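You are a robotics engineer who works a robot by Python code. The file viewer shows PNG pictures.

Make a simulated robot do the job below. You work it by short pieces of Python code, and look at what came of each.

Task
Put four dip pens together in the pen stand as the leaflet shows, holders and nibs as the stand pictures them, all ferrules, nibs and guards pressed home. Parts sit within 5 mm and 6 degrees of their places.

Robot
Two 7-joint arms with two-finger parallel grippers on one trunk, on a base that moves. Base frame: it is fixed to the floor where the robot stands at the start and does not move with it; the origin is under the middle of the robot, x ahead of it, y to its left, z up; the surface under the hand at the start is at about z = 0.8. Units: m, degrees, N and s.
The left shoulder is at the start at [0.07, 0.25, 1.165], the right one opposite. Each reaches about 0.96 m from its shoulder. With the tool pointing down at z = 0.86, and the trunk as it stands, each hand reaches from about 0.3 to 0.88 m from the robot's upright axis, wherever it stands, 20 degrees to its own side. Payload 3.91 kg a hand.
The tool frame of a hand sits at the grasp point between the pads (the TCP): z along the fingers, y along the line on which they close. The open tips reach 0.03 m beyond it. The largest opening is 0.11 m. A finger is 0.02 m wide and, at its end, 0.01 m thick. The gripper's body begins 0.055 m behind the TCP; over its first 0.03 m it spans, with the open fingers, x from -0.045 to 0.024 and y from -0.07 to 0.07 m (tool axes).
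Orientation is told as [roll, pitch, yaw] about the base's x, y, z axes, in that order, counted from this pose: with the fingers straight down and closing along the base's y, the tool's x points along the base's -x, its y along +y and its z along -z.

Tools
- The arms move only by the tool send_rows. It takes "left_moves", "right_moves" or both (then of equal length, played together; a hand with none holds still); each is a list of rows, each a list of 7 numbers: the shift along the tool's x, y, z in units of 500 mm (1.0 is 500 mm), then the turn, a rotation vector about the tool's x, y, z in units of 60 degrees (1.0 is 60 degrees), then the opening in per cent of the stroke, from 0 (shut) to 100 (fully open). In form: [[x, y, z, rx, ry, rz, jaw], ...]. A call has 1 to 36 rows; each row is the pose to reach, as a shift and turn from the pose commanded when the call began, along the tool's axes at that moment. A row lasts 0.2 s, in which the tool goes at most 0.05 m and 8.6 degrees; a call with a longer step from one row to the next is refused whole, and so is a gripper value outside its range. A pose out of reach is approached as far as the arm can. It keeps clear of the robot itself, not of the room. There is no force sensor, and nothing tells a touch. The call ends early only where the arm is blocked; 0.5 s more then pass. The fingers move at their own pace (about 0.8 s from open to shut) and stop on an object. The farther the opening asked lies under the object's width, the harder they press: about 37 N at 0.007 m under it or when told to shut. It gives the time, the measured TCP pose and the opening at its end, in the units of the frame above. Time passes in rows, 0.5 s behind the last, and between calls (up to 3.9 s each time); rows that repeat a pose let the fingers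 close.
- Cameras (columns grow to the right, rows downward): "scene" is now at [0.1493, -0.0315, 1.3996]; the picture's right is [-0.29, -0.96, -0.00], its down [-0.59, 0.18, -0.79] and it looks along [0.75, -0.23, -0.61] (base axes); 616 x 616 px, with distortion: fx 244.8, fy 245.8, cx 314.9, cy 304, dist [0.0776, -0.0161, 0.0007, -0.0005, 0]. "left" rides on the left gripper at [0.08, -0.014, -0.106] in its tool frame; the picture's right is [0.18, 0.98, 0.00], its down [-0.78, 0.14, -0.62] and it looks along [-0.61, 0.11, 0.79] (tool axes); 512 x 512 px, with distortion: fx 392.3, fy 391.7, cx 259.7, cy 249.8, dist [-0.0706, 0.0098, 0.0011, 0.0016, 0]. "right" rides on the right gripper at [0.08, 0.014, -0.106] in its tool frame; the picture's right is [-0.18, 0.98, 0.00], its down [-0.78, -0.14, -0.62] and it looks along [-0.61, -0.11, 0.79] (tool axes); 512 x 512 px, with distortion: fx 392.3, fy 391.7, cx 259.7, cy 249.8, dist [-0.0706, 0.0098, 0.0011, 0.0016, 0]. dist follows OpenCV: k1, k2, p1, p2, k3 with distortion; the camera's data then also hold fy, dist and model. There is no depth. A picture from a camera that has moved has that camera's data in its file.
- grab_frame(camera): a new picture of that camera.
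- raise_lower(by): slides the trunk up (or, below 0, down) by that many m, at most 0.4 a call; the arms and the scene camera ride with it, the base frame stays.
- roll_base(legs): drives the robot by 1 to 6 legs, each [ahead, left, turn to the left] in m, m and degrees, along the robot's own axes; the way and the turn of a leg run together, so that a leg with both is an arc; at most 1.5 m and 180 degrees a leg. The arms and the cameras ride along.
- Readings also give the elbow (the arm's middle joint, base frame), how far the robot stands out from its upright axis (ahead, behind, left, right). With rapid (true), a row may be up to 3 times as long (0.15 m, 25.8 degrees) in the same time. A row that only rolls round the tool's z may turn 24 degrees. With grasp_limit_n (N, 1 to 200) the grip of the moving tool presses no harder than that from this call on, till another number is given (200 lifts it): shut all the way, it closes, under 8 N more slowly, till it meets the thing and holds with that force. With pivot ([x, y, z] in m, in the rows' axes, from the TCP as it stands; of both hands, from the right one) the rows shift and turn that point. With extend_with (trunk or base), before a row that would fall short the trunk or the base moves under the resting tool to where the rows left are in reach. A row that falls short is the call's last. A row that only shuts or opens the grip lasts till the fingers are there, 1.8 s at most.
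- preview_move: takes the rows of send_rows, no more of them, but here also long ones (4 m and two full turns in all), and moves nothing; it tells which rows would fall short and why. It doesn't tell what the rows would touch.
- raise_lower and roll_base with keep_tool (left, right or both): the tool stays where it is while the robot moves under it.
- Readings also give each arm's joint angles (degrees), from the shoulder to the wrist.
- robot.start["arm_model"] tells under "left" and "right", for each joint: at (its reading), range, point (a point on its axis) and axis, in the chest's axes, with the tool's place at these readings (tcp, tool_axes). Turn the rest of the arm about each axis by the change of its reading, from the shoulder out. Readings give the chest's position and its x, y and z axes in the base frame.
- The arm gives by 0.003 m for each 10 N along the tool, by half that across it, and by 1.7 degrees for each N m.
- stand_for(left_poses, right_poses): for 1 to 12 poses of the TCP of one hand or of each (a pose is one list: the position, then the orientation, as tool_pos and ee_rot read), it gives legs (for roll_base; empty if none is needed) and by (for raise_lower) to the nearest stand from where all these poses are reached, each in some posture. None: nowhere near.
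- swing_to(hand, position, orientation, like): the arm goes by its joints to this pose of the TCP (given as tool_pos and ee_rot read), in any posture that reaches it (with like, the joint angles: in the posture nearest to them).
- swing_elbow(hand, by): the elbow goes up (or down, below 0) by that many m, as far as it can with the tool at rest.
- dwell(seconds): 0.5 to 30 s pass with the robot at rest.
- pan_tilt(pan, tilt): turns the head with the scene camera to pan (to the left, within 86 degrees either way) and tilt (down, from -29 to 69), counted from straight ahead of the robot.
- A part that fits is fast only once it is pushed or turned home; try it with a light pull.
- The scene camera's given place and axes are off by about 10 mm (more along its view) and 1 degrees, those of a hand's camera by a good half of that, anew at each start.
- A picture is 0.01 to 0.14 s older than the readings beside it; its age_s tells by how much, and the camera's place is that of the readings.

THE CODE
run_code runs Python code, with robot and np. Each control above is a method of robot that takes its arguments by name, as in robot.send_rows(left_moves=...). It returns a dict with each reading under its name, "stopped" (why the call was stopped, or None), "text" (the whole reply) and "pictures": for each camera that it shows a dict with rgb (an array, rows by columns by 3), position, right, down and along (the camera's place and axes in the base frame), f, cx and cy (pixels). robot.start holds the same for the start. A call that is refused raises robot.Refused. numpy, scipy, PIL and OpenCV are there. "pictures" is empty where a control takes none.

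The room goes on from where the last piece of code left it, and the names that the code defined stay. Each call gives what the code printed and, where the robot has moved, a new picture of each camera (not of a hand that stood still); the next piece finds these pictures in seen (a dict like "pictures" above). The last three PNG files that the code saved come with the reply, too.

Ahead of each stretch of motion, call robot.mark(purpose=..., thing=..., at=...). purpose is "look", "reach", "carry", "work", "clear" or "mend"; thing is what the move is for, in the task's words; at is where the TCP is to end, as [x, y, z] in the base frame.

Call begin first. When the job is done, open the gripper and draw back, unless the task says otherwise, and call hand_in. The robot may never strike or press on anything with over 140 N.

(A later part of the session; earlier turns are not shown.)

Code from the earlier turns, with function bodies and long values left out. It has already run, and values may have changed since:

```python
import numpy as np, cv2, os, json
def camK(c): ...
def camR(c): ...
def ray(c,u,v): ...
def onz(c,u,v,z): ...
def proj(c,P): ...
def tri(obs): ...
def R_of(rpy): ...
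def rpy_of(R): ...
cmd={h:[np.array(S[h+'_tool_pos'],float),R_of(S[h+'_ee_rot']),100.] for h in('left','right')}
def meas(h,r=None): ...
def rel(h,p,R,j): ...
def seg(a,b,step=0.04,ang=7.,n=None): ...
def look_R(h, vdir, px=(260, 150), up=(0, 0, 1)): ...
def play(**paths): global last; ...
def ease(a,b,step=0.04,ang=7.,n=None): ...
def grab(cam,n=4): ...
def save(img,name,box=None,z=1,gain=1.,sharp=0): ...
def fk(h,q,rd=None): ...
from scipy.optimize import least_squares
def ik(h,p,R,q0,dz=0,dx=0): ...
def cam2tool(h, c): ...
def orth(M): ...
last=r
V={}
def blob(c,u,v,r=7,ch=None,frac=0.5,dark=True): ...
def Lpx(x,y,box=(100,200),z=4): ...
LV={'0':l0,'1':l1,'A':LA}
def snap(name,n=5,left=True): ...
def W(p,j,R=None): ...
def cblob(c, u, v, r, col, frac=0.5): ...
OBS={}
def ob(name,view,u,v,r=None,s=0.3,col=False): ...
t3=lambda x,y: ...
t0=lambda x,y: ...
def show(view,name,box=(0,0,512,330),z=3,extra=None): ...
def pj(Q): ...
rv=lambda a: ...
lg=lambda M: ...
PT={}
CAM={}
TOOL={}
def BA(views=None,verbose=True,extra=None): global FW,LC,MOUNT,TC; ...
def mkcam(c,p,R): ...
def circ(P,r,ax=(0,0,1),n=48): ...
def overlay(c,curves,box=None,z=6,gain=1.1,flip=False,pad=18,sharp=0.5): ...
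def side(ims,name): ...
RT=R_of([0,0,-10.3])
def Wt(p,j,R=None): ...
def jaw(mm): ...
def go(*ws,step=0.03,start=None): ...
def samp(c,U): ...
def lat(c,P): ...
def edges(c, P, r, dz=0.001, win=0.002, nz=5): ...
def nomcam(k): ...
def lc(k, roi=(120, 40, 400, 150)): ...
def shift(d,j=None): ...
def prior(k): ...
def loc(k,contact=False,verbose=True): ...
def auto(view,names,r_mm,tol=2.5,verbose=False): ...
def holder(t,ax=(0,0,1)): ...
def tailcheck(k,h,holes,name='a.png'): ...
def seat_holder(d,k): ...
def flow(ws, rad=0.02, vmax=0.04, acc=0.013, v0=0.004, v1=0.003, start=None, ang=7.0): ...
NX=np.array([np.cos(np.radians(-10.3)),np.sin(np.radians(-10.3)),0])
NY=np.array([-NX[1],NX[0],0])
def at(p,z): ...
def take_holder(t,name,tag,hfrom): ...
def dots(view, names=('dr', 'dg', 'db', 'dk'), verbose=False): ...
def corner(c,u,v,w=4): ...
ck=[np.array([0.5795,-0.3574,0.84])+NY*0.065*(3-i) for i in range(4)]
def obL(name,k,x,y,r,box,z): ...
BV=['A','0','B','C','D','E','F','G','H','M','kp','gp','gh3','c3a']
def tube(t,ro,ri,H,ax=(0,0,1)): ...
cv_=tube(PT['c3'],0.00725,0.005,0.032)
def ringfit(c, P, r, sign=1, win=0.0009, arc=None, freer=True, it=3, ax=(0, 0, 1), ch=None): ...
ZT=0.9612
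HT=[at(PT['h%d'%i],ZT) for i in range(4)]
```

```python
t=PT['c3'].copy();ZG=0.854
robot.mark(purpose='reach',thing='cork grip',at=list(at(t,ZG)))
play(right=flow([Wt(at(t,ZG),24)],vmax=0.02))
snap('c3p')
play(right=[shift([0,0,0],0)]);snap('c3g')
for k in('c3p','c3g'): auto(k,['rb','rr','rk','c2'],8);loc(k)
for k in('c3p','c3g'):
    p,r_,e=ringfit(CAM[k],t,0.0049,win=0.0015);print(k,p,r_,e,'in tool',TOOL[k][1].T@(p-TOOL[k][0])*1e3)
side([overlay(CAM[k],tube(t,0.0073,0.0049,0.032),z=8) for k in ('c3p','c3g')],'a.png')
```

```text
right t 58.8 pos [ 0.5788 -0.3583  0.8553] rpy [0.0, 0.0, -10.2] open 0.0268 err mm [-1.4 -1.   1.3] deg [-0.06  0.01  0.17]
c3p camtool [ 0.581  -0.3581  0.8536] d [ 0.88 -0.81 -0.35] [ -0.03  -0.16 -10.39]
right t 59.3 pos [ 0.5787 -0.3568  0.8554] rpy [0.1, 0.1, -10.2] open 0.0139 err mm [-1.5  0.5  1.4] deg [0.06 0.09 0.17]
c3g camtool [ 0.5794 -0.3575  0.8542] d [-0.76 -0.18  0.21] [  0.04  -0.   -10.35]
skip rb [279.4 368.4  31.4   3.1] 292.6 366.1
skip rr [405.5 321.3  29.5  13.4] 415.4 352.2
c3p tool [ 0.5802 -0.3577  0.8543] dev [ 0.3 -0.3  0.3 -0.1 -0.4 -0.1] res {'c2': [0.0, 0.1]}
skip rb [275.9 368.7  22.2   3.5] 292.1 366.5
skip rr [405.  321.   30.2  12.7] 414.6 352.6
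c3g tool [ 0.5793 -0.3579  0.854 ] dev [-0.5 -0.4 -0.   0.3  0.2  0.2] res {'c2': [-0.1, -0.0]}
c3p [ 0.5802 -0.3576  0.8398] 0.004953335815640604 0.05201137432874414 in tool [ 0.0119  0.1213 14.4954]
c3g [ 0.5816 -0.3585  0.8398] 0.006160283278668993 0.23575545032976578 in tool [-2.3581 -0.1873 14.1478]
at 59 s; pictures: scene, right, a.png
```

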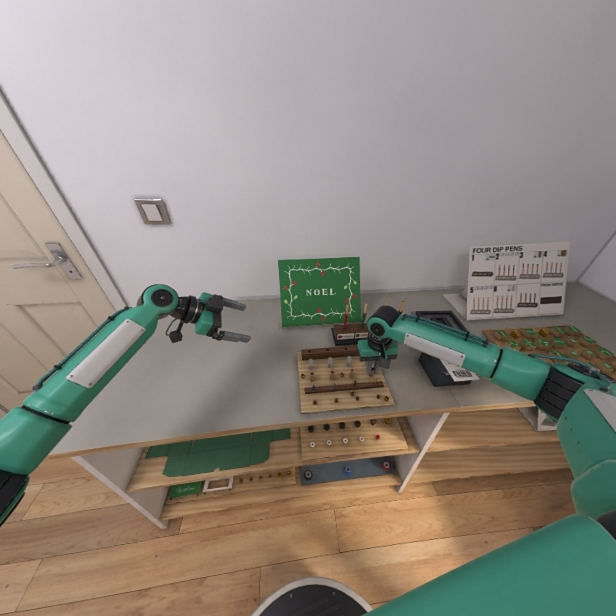

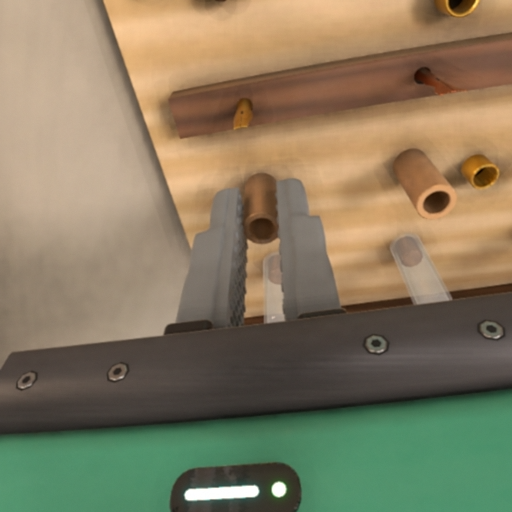

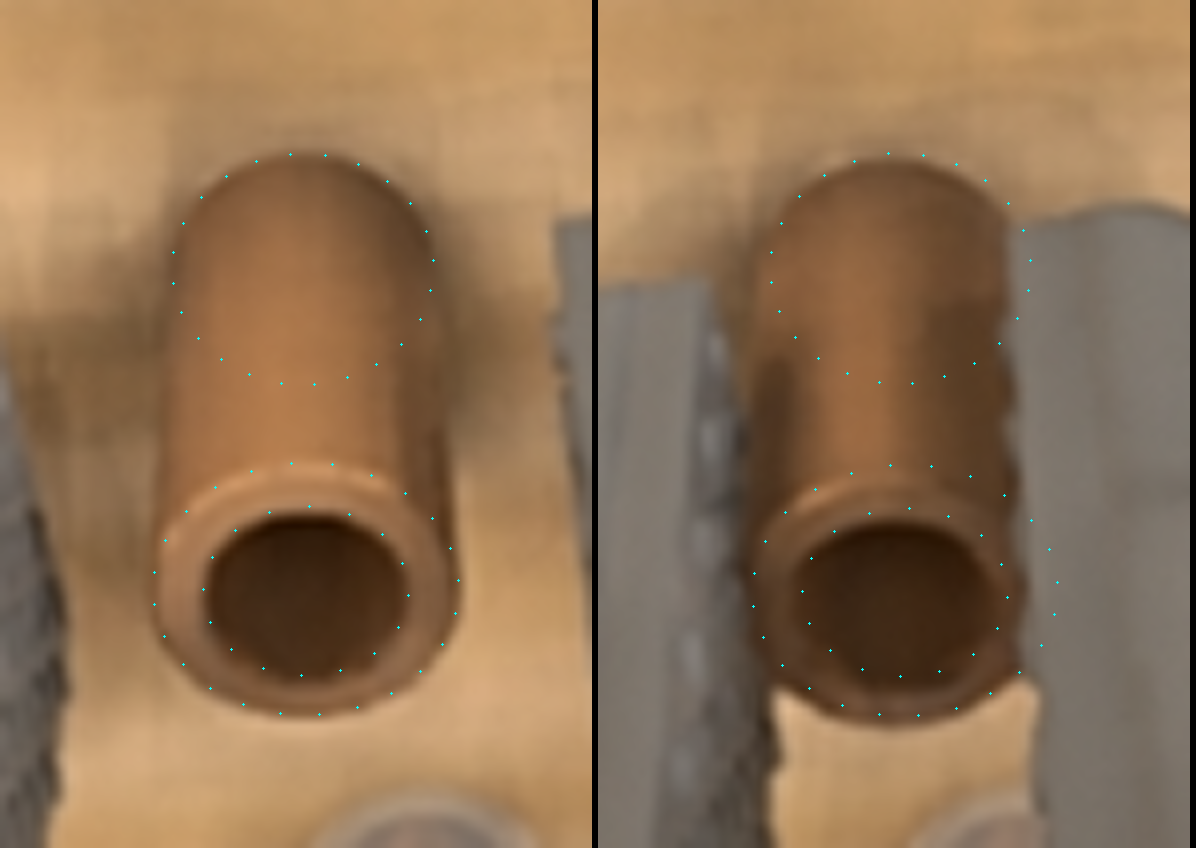

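```python
def ringfit(c,P,r,sign=1,win=0.0008,arc=None,freer=False,it=4,ch=None,rsig=0.15):
    P=np.array(P,float);th=np.linspace(0,2*np.pi,48,endpoint=False);r0_=r
    if arc is not None: th=np.radians(np.linspace(arc[0],arc[1],30))
    d=P-c['position'];d[2]=0;d/=np.linalg.norm(d);e=np.cross([0,0,1],d)
    U=np.outer(np.cos(th),d)+np.outer(np.sin(th),e)
    for j in range(it):
        w_=win if j<2 else min(win,0.0006);s=np.arange(-w_,w_+1e-9,0.00004)
        Q=P+U[:,None,:]*(r+s)[None,:,None];I=samp(c,proj(c,Q.reshape(-1,3))).reshape(len(th),len(s),3)
        if sign==0: g=np.linalg.norm(np.gradient(I,axis=1),axis=2)
        else: g=sign*np.gradient(I.mean(2) if ch is None else I@np.array(ch,float),axis=1)
        mx=g.max(1);w=np.clip(g-0.8*mx[:,None],0,None);off=(w*s).sum(1)/(w.sum(1)+1e-9)
        am=g.argmax(1);wt=np.sqrt(np.clip(mx/np.percentile(mx,70),0,1))*np.where((am==0)|(am==len(s)-1),0.3,1)
        A=np.c_[U[:,:2],np.ones(len(th))] if freer else U[:,:2]
        sol=least_squares(lambda x:wt*(A@x-off*1e3),np.zeros(A.shape[1]),loss='cauchy',f_scale=0.15)
        P[:2]+=sol.x[:2]*1e-3
        if freer: r+=sol.x[2]*1e-3
    return P,r,np.sqrt(np.mean(sol.fun**2))
def intool(k,p): return TOOL[k][1].T@(np.array(p)-TOOL[k][0])
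def fromtool(k,q): return TOOL[k][0]+TOOL[k][1]@np.array(q)
p,r_,e=ringfit(CAM['c3g'],t,0.0049);held=intool('c3g',p);print(p,e,held*1e3)
def carry_to(src,zsrc,T,zh,name,zend,zc=1.045,lift=0.03,j=0):
    robot.mark(purpose='carry',thing=name,at=list(at(T,zend)))
    mid=np.array(T)-0.05*NX
    return play(right=flow([Wt(at(src,zsrc+lift),j)+[0.012],Wt(at(src,zsrc+lift+0.03),j),Wt(at(mid,zh+0.008),j),Wt(at(T,zh+0.006),j),Wt(at(T,zh),j)+[0.008]],rad=0.025))
T=HT[3]-RT@np.array([held[0],held[1],0]);zh=ZT+0.025+0.032+held[2];print(zh)
carry_to(t,ZG,T,zh,'cork grip',0.963)
snap('c3h');dots('c3h',verbose=True);loc('c3h')
p,r_,e=ringfit(CAM['c3h'],fromtool('c3h',held),0.0049);print('cork',(p-HT[3])*1e3,e,intool('c3h',p)*1e3)
q,r_,e=ringfit(CAM['c3h'],HT[3],0.003,win=0.001);print('top',(q-HT[3])*1e3,e)
cv_=tube(p,0.0073,0.0049,0.032)+[circ(q,0.003,n=16),circ(q,0.0044,n=20)]
side([overlay(CAM['c3h'],cv_,z=8),overlay(lc('c3h'),cv_,z=10,flip=True)],'a.png')
```

```text
[ 0.5803 -0.3583  0.8398] 0.16079143306168062 [-1.0173 -0.1947 14.1482]
1.0323481641931613
right t 63.5 pos [ 0.7371 -0.5431  1.0329] rpy [0.1, 0.1, -10.3] open 0.0139 err mm [-0.5 -0.1  0.7] deg [0.06 0.09 0.07]
c3h camtool [ 0.7379 -0.5429  1.0328] d [0.23 0.12 0.62] [ -0.07   0.01 -10.31]
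dg touches
db touches
dk touches
c3h tool [ 0.7376 -0.5429  1.0326] dev [-0.  -0.1  0.2  0.1  0.3 -0. ] res 
cork [ 0.1004 -0.0684 57.2041] 0.10182004725589779 [-1.1493 -0.1777 14.1481]
top [ 0.6452 -0.4245  0.    ] 0.06504609240418337
at 64 s; pictures: scene, right, a.png
```

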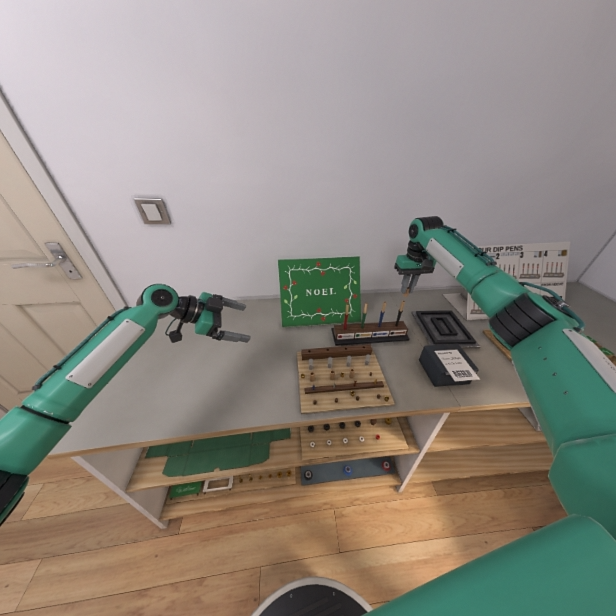

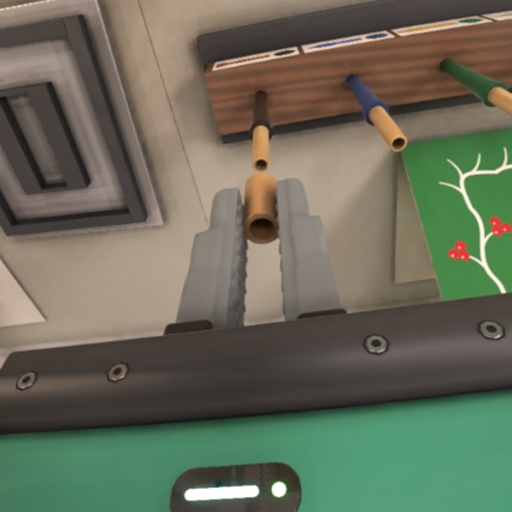

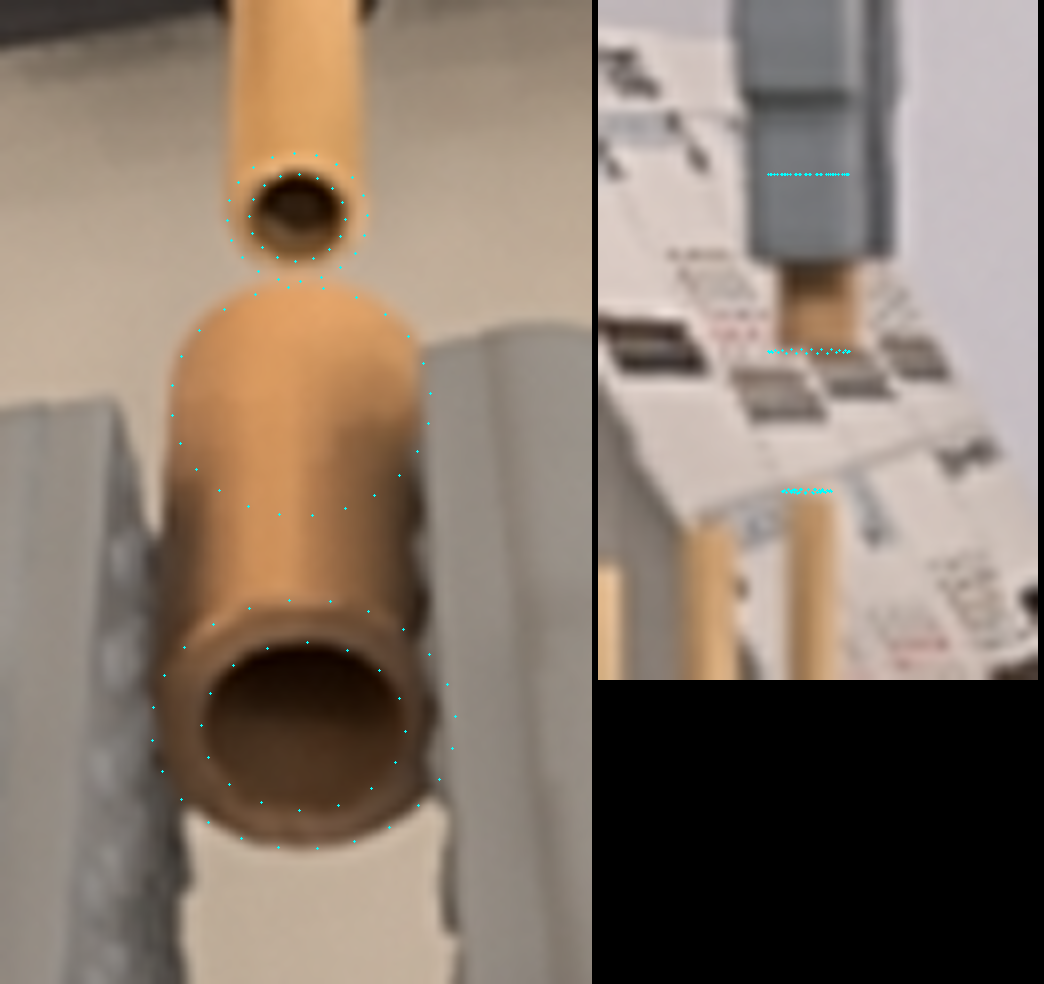

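```python
d=(q-p)*1e3
play(right=flow([shift([d[0]+0.2,d[1],-23.0])],vmax=0.012))
def relcheck(k,T,zu,ru,zl,rl,name='a.png',curves=None):
    c=CAM[k];L=lc(k);out={}
    for nm,cam,win in(('R',c,0.0012),('L',L,0.003)):
        u=[edges(cam,at(T,z),ru,0.0012,win) for z in zu];l=[edges(cam,at(T,z),rl,0.0015,win) for z in zl]
        print(nm,'upper',np.array(u).tolist(),'lower',np.array(l).tolist())
    if curves: side([overlay(c,curves,z=9),overlay(L,curves,z=12,flip=True)],name)
snap('c3i');dots('c3i');loc('c3i')
p,r_,e=ringfit(CAM['c3i'],fromtool('c3i',held),0.0049);print('cork',(p-HT[3])*1e3,e,intool('c3i',p)*1e3)
q,r_,e=ringfit(CAM['c3i'],at(HT[3],ZT-0.045),0.0044,sign=-1,arc=(110,250));print('shank foot',(q-HT[3])*1e3,e)
relcheck('c3i',HT[3],[0.967,0.971,0.975],0.0073,[0.93,0.94,0.95],0.0044,curves=tube(p,0.0073,0.0049,0.032)+[circ(at(HT[3],ZT-0.045),0.0044,n=20),circ(HT[3],0.0044,n=20)])
```

```text
right t 64.5 pos [ 0.7379 -0.5426  1.0109] rpy [0.1, 0.1, -10.2] open 0.0139 err mm [-0.5  0.8  1.7] deg [0.06 0.09 0.17]
c3i camtool [ 0.7388 -0.5424  1.0111] d [0.4  0.99 1.89] [  0.01  -0.05 -10.38]
c3i tool [ 0.7381 -0.5428  1.0101] dev [-0.2  0.4  0.8  0.5  0.3  0.1] res {'dk': [-0.1, -0.0], 'db': [0.1, -0.0], 'dg': [0.0, 0.0]}
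cork [ 0.6576  0.0479 34.7644] 0.10319106198842651 [-1.1497 -0.1763 14.1481]
shank foot [  0.1393  -0.2658 -45.    ] 0.08468289699486396
R upper [[-0.0, 7.09], [-0.11, 7.01], [-0.16, 6.99]] lower [[-0.25, 4.37], [-0.23, 4.38], [-0.35, 4.44]]
L upper [[0.37, 7.23], [0.04, 7.11], [0.04, 6.64]] lower [[1.77, 2.48], [1.06, 3.03], [-0.0, 4.09]]
at 64 s; pictures: scene, right, a.png
```

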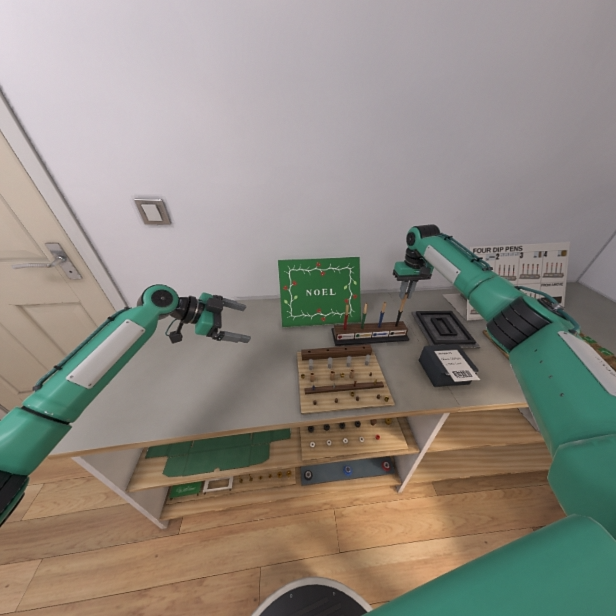

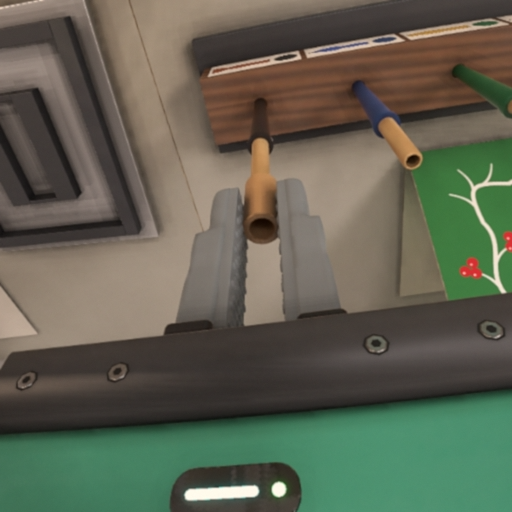

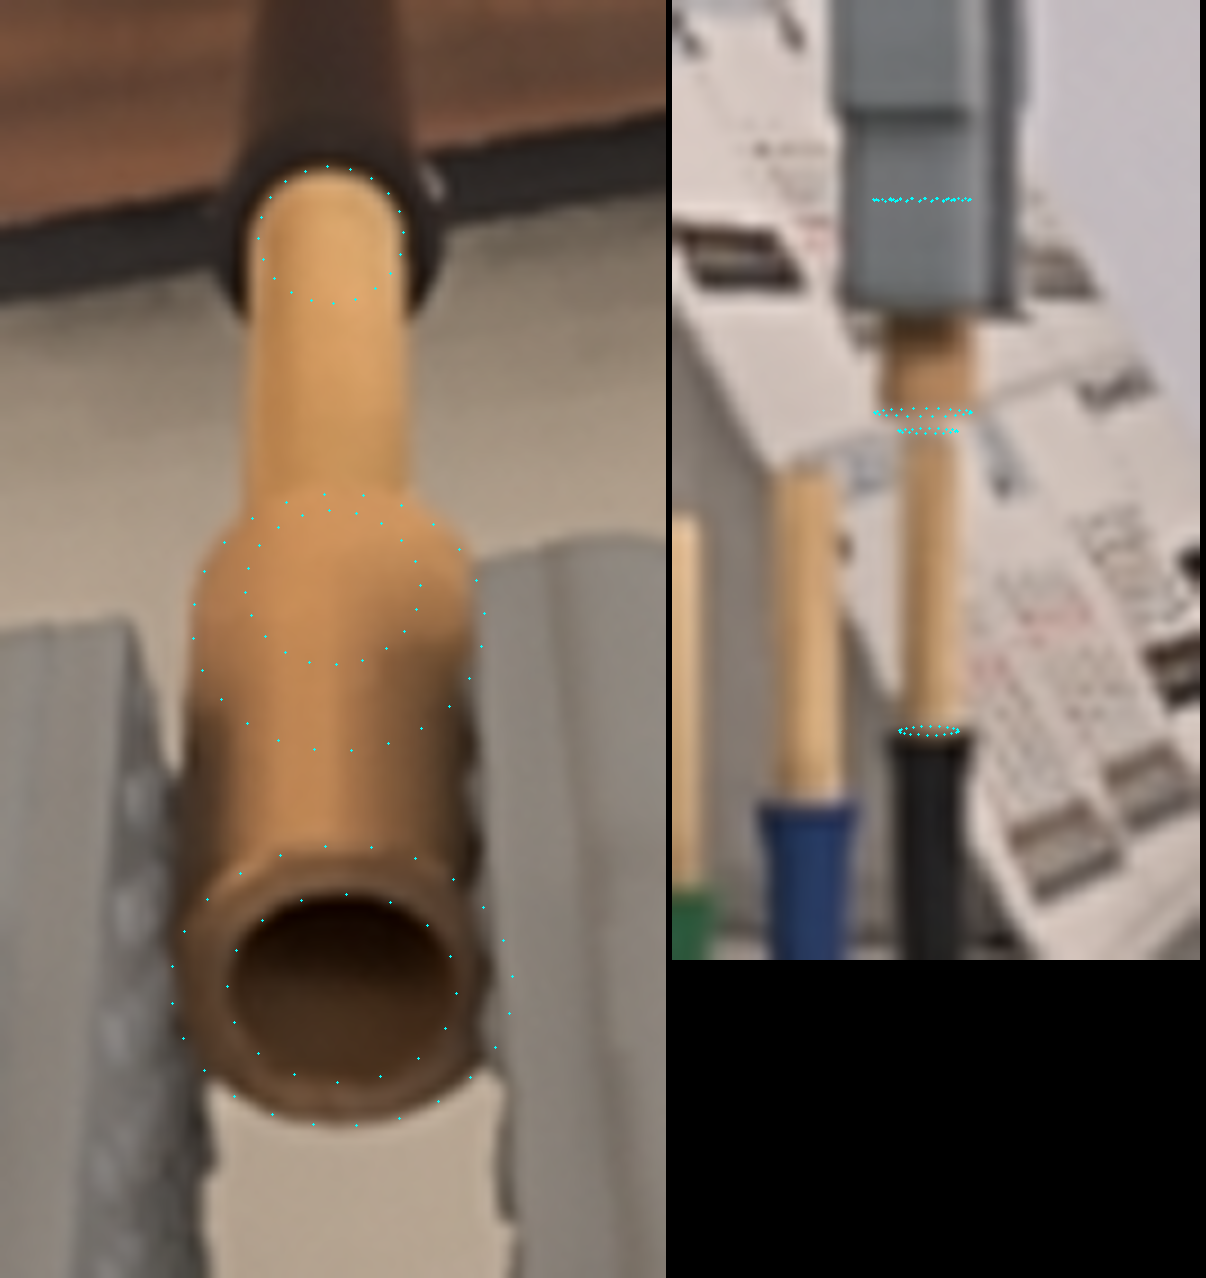

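```python
def zdev(k):
    return np.mean([cam2tool('right',V[k])[0][2],meas('right',V[k]['rd'])[0][2]])-prior(k)[0][2]
def push_on(tag,dxy,d1,d2,ring=None):
    play(right=flow([shift([dxy[0],dxy[1],-0.8]),shift([dxy[0],dxy[1],-d1])],vmax=0.005,rad=0.0005))
    snap(tag+'1');dots(tag+'1');loc(tag+'1',True)
    dz=TOOL[tag+'1'][0][2]-prior(tag+'1')[0][2];print('z held back mm',dz*1e3)
    if ring is not None:
        p,_,e=ringfit(CAM[tag+'1'],fromtool(tag+'1',ring[0]),ring[1]);sl=intool(tag+'1',p)-ring[0];print('slip',sl*1e3,e)
        if np.abs(sl).max()>0.0008: return False
    if dz>0.002: return False
    if d2>d1:
        play(right=flow([shift([0,0,-(d2-d1)])],vmax=0.012))
        snap(tag+'2');dots(tag+'2');loc(tag+'2',True)
    return True
held=intool('c3i',p)
ok=push_on('c3s',[0,-0.15],9,47,(held,0.0049));print(ok)
k='c3s2' if ok else 'c3s1'
side([overlay(V[k],[],box=(220,110,305,270),z=6),overlay(LV[k],[],box=(225,90,310,240),z=6,flip=True)],'a.png')
```

```text
right t 65.2 pos [ 0.7373 -0.5428  1.0009] rpy [0.1, 0.1, -10.2] open 0.0139 err mm [-1.1  0.7  0.7] deg [0.06 0.09 0.17]
c3s1 camtool [ 0.7392 -0.5437  1.0003] d [ 0.82 -0.12  0.17] [  0.11  -0.05 -10.42]
c3s1 tool [ 0.7383 -0.5433  1.0006] dev [-0.   0.1  0.2  1.7  0.1 -0.3] res {'dk': [0.0, -0.0], 'db': [-0.0, 0.0]}
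z held back mm 0.2027687250747423
slip [ 0.0178 -0.0053 -0.    ] 0.10669959022543841
right t 66.3 pos [ 0.7377 -0.5446  0.9644] rpy [0.1, 0.0, -10.2] open 0.0139 err mm [-0.7 -1.1  2.2] deg [ 0.04 -0.01  0.17]
c3s2 camtool [ 0.739  -0.5426  0.9621] d [ 0.67  0.96 -0.12] [ -0.02   0.03 -10.49]
c3s2 tool [ 0.7382 -0.5426  0.9631] dev [-0.1  0.8  0.7  1.3  0.4 -0.7] res {'dk': [0.0, -0.0], 'db': [0.0, -0.0]}
True
at 66 s; pictures: scene, right, a.png
```

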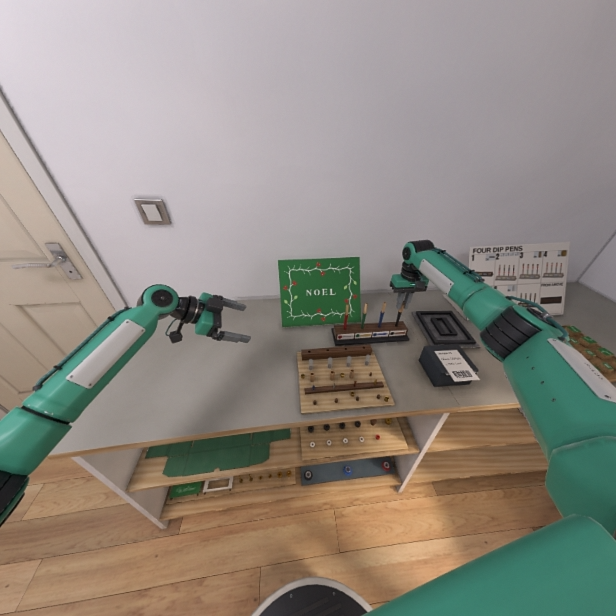

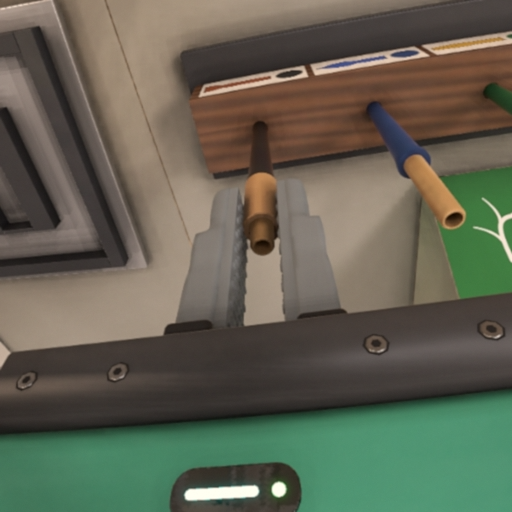

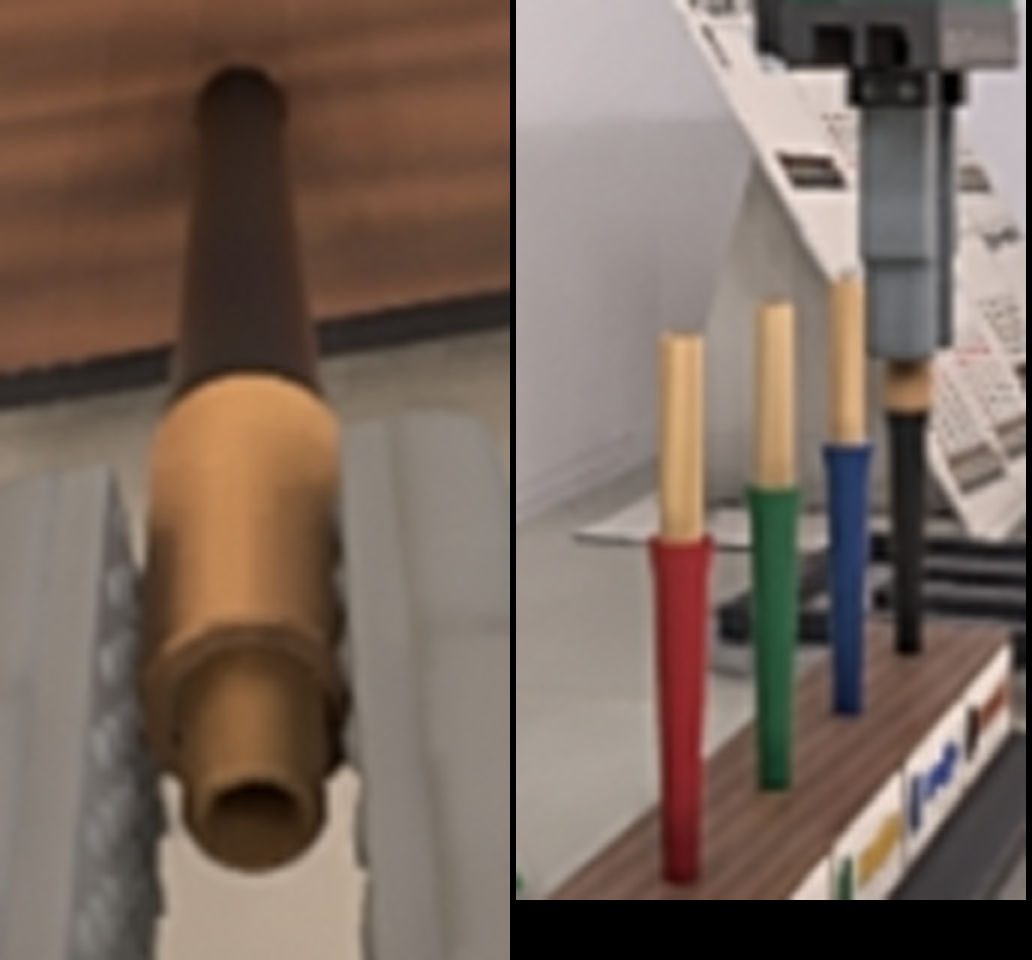

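```python
play(right=[shift([0,0,-1.5]),shift([0,0,-1.5],25)])
snap('c3r');dots('c3r');loc('c3r')
Pf,res=tri([(CAM['A'],*t3(1369,153)),(CAM['c3a'],*t3(1345,414)),(CAM['c3p'],484.5,177)]);print(Pf,res)
cv_=tube(Pf,0.006,0.0047,Pf[2]-0.8078)
side([overlay(CAM[k],cv_,z=9,pad=10) for k in ('A','c3a','c3p')]+[overlay(CAM['c3r'],tube(at(HT[3],0.9482),0.0073,0.0044,0.032)+[circ(HT[3],0.003)],z=6)],'a.png')
```

```text
right t 67.0 pos [ 0.7386 -0.5431  0.9599] rpy [0.1, 0.1, -10.2] open 0.0276 err mm [ 0.2  0.4 -0.8] deg [0.06 0.09 0.17]
c3r camtool [ 0.7393 -0.5431  0.9607] d [0.96 0.4  0.01] [ -0.03   0.02 -10.38]
c3r tool [ 0.7383 -0.5429  0.9606] dev [-0.   0.5 -0.2  0.6  0.5  0.1] res {'dk': [0.0, -0.1], 'db': [0.1, -0.0]}
[ 0.6006 -0.2676  0.8212] [array([ 0. , -0.4]), array([0.3, 1.6]), array([-0.4, -1.2])]
at 67 s; pictures: scene, right, a.png
```

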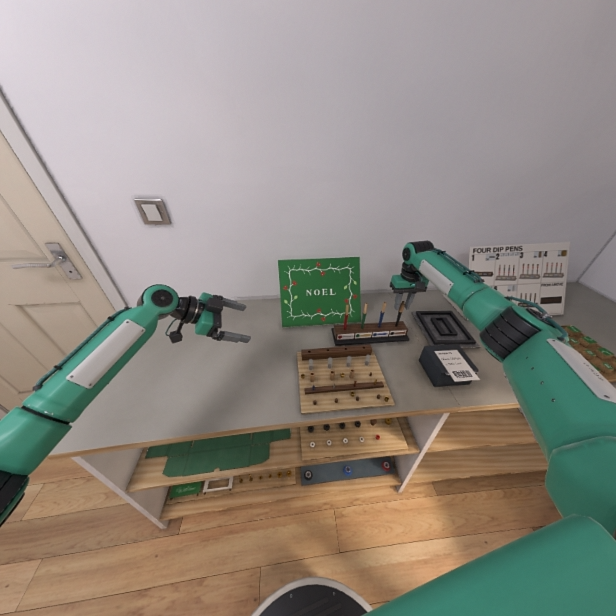

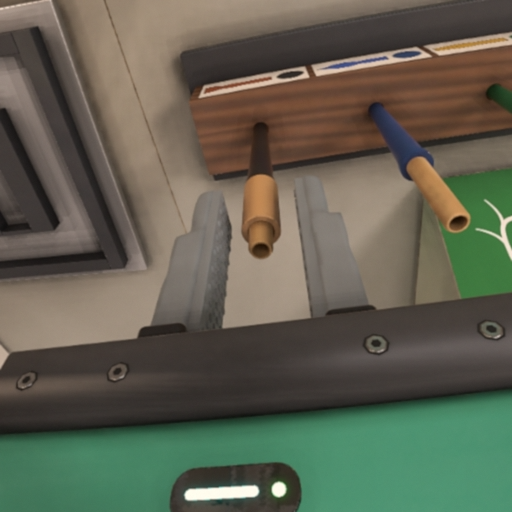

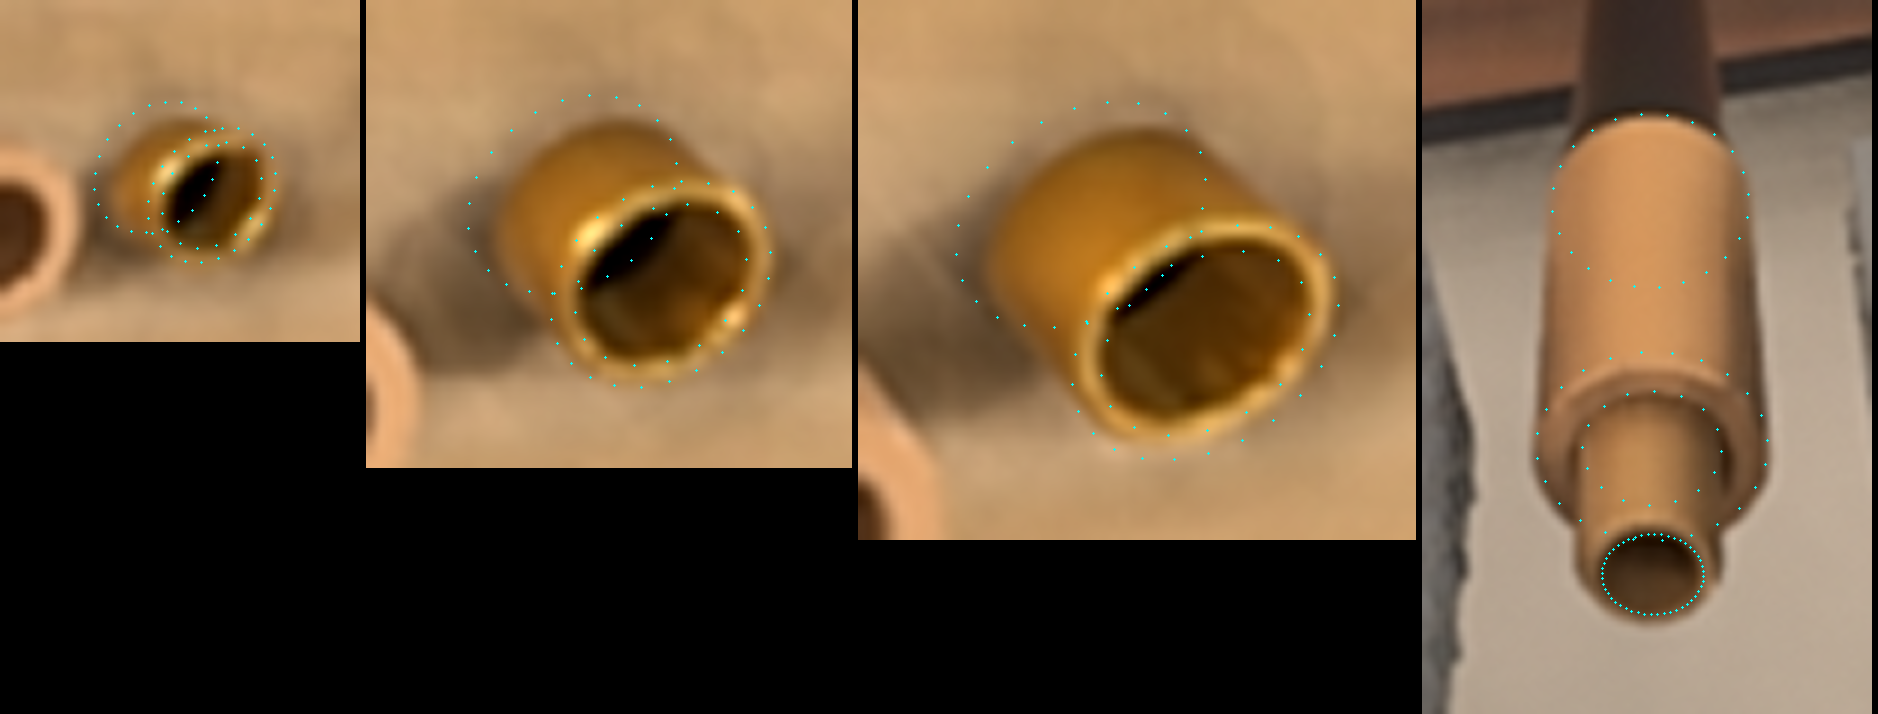

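```python
def leave_to(src,tgt,zg,name,jopen,zsafe=1.012,zst=None,jgo=None):
    robot.mark(purpose='reach',thing=name,at=list(at(tgt,zg)))
    jgo=jgo or jopen
    return play(right=flow([Wt(at(src,zsafe),cmd['right'][2])+[0.025],Wt(at(np.array(src)-0.05*NX,zsafe),jgo),Wt(at(tgt,zg+0.065),jgo),Wt(at(tgt,zg+0.02),jopen)+[0.025],Wt(at(tgt,zg),jopen)+[0.012]],rad=0.025))
def cork_get(i,src):
    tag='c%d'%i;t=ck[i].copy()
    leave_to(src,t,ZG,'cork grip',25)
    snap(tag+'p');auto(tag+'p',['c%d'%(i-1)] if 'c%d'%(i-1) in PT else [],8);loc(tag+'p')
    p,_,e=ringfit(CAM[tag+'p'],t,0.0049,win=0.0015);q=intool(tag+'p',p);print('cork at',p,e,'in tool',q*1e3)
    assert e<0.15 and np.abs(q[:2]).max()<0.003
    c=RT@np.array([0,q[1]+0.0002,0])*1e3
    play(right=([shift(c)] if abs(q[1]+0.0002)>0.0004 else [])+[shift(c if abs(q[1]+0.0002)>0.0004 else [0,0,0],0)])
    assert 0.012<last['right_opening']<0.0155
    snap(tag+'g');loc(tag+'g')
    p,_,e=ringfit(CAM[tag+'g'],at(p,0.8398),0.0049);held=intool(tag+'g',p);print('held',held*1e3,e)
    return t,held
def cork_hover(i,t,held,Hq):
    tag='c%d'%i
    T=Hq-RT@np.array([held[0],held[1],0]);zh=ZT+0.025+0.032+held[2]
    carry_to(t,ZG,T,zh,'cork grip',0.961)
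    k=tag+'h';snap(k);dots(k);loc(k)
    p,r_,e=ringfit(CAM[k],fromtool(k,held),0.0049);print('cork',(p-HT[i])*1e3,e,intool(k,p)*1e3);held=intool(k,p)
    q,r_,e2=ringfit(CAM[k],Hq,0.003,win=0.0012);print('top',(q-HT[i])*1e3,e2)
    cv_=tube(p,0.0073,0.0049,0.032)+[circ(q,0.003,n=16),circ(q,0.0044,n=20)]
    side([overlay(CAM[k],cv_,z=7),overlay(lc(k),cv_,z=9,flip=True)],'a.png')
    return p,q,held
ck=[at(PT['c3']+(PT['c2']-PT['c3'])*(3-i),0.8398) for i in range(4)]
t,held=cork_get(2,HT[3])
p,q,held=cork_hover(2,t,held,HT[2])
```

```text
right t 71.4 pos [ 0.5925 -0.2944  0.8539] rpy [0.1, 0.1, -10.2] open 0.0276 err mm [ 0.6 -1.2 -0.1] deg [0.06 0.09 0.17]
c2p camtool [ 0.5927 -0.2944  0.8545] d [ 0.8  -1.11  0.48] [  0.08   0.04 -10.4 ]
c2p tool [ 0.592  -0.2938  0.8541] dev [ 0.4 -0.4  0.1  0.5  0.3  0. ] res 
cork at [ 0.5912 -0.2929  0.8398] 0.09171689321912314 in tool [ 0.9224  0.7843 14.3007]
right t 72.1 pos [ 0.592  -0.2938  0.8546] rpy [0.1, 0.1, -10.3] open 0.014 err mm [-0.1 -1.5  0.6] deg [0.06 0.09 0.07]
c2g camtool [ 0.5921 -0.2927  0.8547] d [-0.01 -0.46  0.63] [ -0.06   0.03 -10.41]
c2g tool [ 0.5919 -0.2927  0.8543] dev [ 0.1 -0.3  0.3  0.1  0.3 -0.3] res 
held [-0.4487 -0.1062 14.4655] 0.13806536809522782
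right t 75.6 pos [ 0.7508 -0.4773  1.0329] rpy [-0.2, 0.0, -10.3] open 0.014 err mm [ 0.5 -1.   0.3] deg [-0.25  0.05  0.07]
c2h camtool [ 0.7501 -0.4771  1.0331] d [-0.27 -0.74  0.58] [ -0.22  -0.14 -10.34]
c2h tool [ 0.7502 -0.4772  1.0326] dev [-0.  -1.1 -0.  -2.4 -0.   0. ] res {'dk': [0.1, -0.0], 'db': [-0.1, 0.0], 'dg': [-0.1, -0.0], 'dr': [-0.1, -0.0]}
cork [ 0.0095 -1.1278 56.9604] 0.06418476544773016 [-0.5049 -0.1152 14.4655]
top [ 0.315  -0.0691  0.    ] 0.07678699951249456
at 76 s; pictures: scene, right, a.png
```

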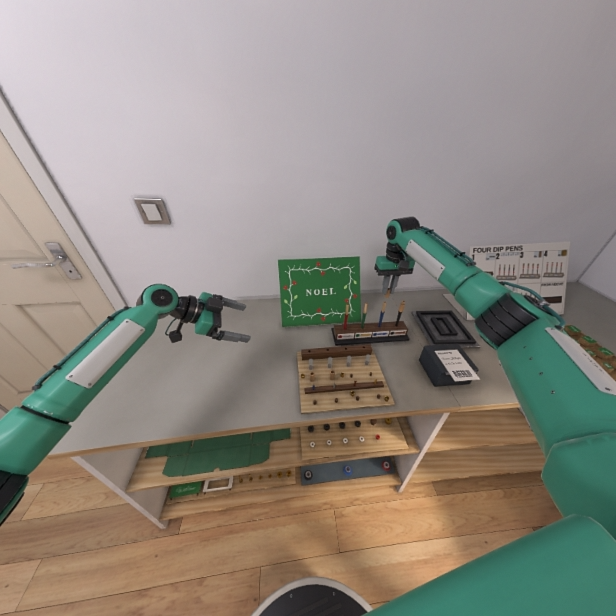

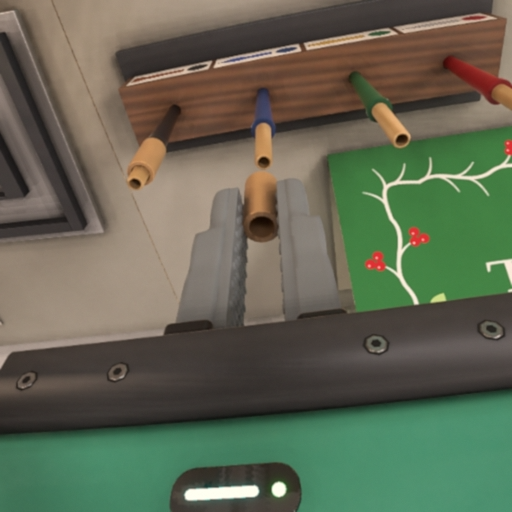

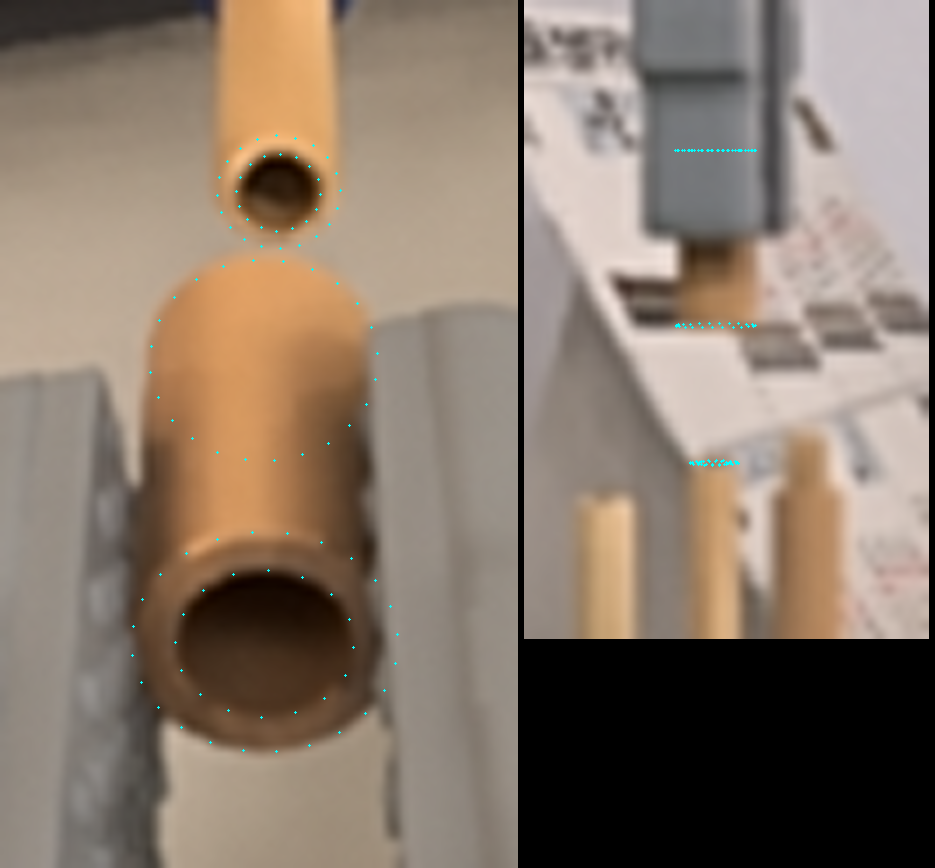

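```python
def dev(k): return TOOL[k][0]-prior(k)[0]
def cork_on(i,p,q,held):
    tag='c%d'%i;k=tag+'h'
    d=(q-p+0.65*dev(k))*1e3
    play(right=flow([shift([d[0]+0.2,d[1],-22.0])],vmax=0.012))
    k=tag+'i';snap(k);dots(k);loc(k)
    p,r_,e=ringfit(CAM[k],fromtool(k,held),0.0049);d=(q-p)*1e3;print('to go',d,e)
    n=lat(CAM[k],q)
    u=np.median([edges(CAM[k],at(q,z),0.0072,0.0012,0.0012)[0] for z in (0.966,0.968,0.970)]);l=np.median([edges(CAM[k],at(q,z),0.0044,0.0012,0.0012)[0] for z in(0.935,0.942,0.949)])
    print('lateral by edges',l-u,'by rings',d@n)
    d=d+0.5*((l-u)-d@n)*n+[0.2,0,0]
    if np.hypot(*d[:2])>0.9: print('too far');return False
    dz=(p[2]-0.033-0.9165)*1e3
    ok=push_on(tag+'s',d[:2]*0.85,9,dz+0.7,(held,0.0049))
    if ok:
        robot.mark(purpose='clear',thing='cork grip',at=list(at(q,1.012)))
        play(right=[shift([0,0,0],25)]);k=tag+'r';snap(k);dots(k);loc(k)
        side([overlay(CAM[k],tube(at(HT[i],0.9495),0.0073,0.0044,0.033)+[circ(HT[i],0.003)],z=6),overlay(LV[k],[],box=(225,90,310,240),z=6,flip=True)],'b.png')
    return ok
print(cork_on(2,p,q,held))
```

```text
right t 76.8 pos [ 0.7508 -0.4773  1.0097] rpy [-0.2, 0.0, -10.3] open 0.014 err mm [-0.  -1.3 -0.9] deg [-0.25  0.05  0.07]
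c2i camtool [ 0.7516 -0.476   1.0111] d [ 0.77 -0.05  0.53] [ -0.27  -0.16 -10.37]
c2i tool [ 0.7509 -0.4761  1.0106] dev [ 0.2 -0.3 -0.1 -1.3 -0.2 -0.2] res 
to go [ -0.4237  -0.064  -34.9349] 0.07045556221061894
lateral by edges 1.24 by rings -0.20619047350341094
right t 78.1 pos [ 0.7498 -0.4753  1.0017] rpy [-0.2, 0.0, -10.3] open 0.014 err mm [-1.   0.1  0.1] deg [-0.25  0.05  0.07]
c2s1 camtool [ 0.7517 -0.4745  1.0006] d [ 0.89  1.   -1.  ] [ -0.26  -0.07 -10.36]
c2s1 tool [ 0.7504 -0.4749  1.0011] dev [-0.3  0.4 -0.5 -3.7  0.5 -0.4] res {'dk': [-0.1, 0.0], 'db': [0.1, -0.1]}
z held back mm -0.5410014924964734
slip [-0.0196 -0.0398  0.0002] 0.08714919668435701
right t 80.1 pos [ 0.7508 -0.4749  0.9629] rpy [-0.1, 0.0, -10.3] open 0.014 err mm [-0.   0.5 -0.3] deg [-0.15  0.03  0.07]
c2s2 camtool [ 0.7511 -0.4758  0.9633] d [ 0.22 -0.31  0.1 ] [ -0.2   -0.13 -10.35]
c2s2 tool [ 0.751  -0.4753  0.9631] dev [ 0.3 -0.  -0.2 -2.4 -0.6 -0.5] res {'dk': [-0.0, -0.0], 'db': [0.0, 0.0], 'dg': [-0.0, 0.0]}
right t 80.7 pos [ 0.7515 -0.4764  0.9647] rpy [-0.1, 0.1, -10.3] open 0.0279 err mm [ 0.7 -1.   1.5] deg [-0.14  0.13  0.07]
c2r camtool [ 0.751  -0.4764  0.9638] d [ 0.16 -0.99  0.53] [ -0.19  -0.01 -10.45]
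c2r tool [ 0.7508 -0.4757  0.9636] dev [ 0.1 -0.4  0.3 -0.7  0.5 -0.3] res {'dk': [-0.0, 0.0], 'db': [0.0, -0.0], 'dg': [-0.0, -0.1]}
True
at 81 s; pictures: scene, right, b.png
```

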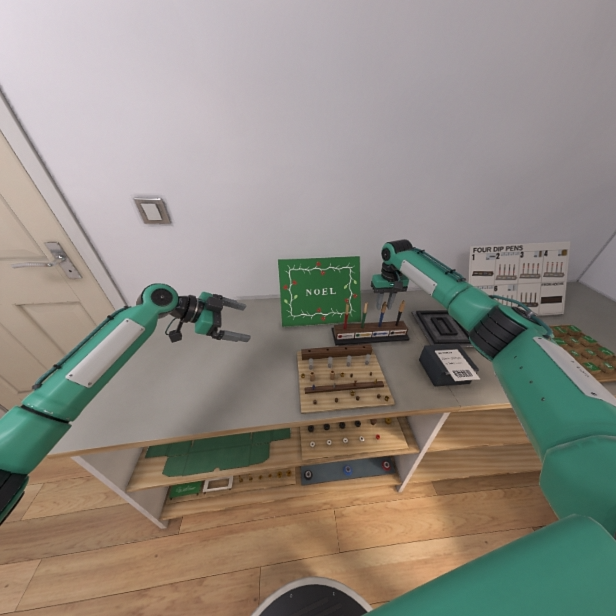

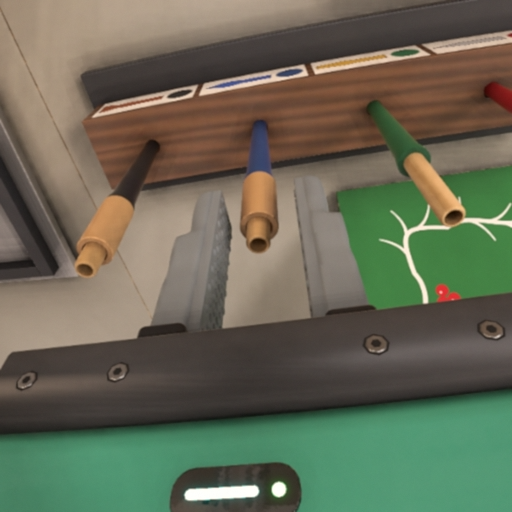

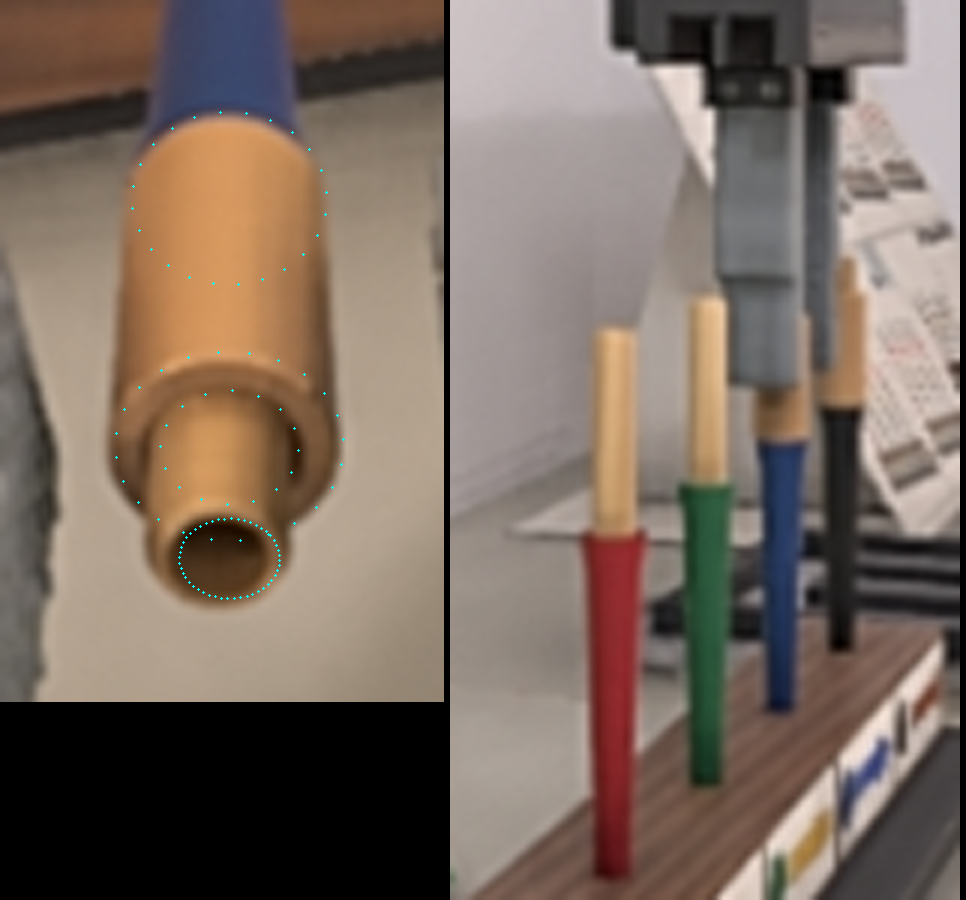

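```python
def berry(c,u,v,r=16):
    im=c['rgb'].astype(np.float32);w=np.clip(im[...,0]-im[...,1],0,None)*(im[...,0]>1.6*im[...,1])
    ys,xs=np.mgrid[:512,:512]
    for _ in range(3):
        m=w*(np.hypot(xs-u,ys-v)<r);m=m>0.4*m.max();u,v=xs[m].mean(),ys[m].mean()
    return u,v
B1=tri([(CAM[k],*berry(V[k],*p)) for k,p in (('F',(429,264)),('G',(435,272)),('C',(420,260)),('c3h',(498,227)),('c2h',(418,237)),('rh',(254,298)))][:5]);print(B1)
B2=tri([(CAM[k],*berry(V[k],*p)) for k,p in (('F',(384,292)),('c3h',(458,251)),('c2h',(376,262)),('kh',(483,287)))]);print(B2)
B3=tri([(CAM[k],*berry(V[k],*p)) for k,p in (('rh',(366,194)),('rs',(376,220)),('gh3',(454,183)))]);print(B3)
print(PT['nR'],(B2[0]-B1[0])@NX,(B2[0]-B1[0])[2],(B3[0]-B1[0])@NX,(B3[0]-B1[0])[2],(B1[0]-PT['nR'])@NX,(B1[0]-PT['nR'])[2])
```

```text
(array([ 1.0189, -0.3327,  0.7332]), [array([ 17.2, -17.1]), array([ 15.5, -20.8]), array([-40.4,  42.6]), array([-8.9, -2.9]), array([21.2, -6.7])])
(array([ 0.8931, -0.4305,  0.898 ]), [array([ 0.1, -0.1]), array([-0.3, -0.2]), array([ 0.1, -0.1]), array([0.1, 0.3])])
(array([ 0.8724, -0.2884,  0.8252]), [array([ 0.1, -0.2]), array([0.1, 0.4]), array([-0.1, -0.2])])
[ 0.8347 -0.4431  0.803 ] -0.10629809498825621 0.16479067461297925 -0.15207076720932752 0.09197812113301862 0.16145621473944996 -0.06979561718668181
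at 81 s; pictures: none, as the robot has not moved
```

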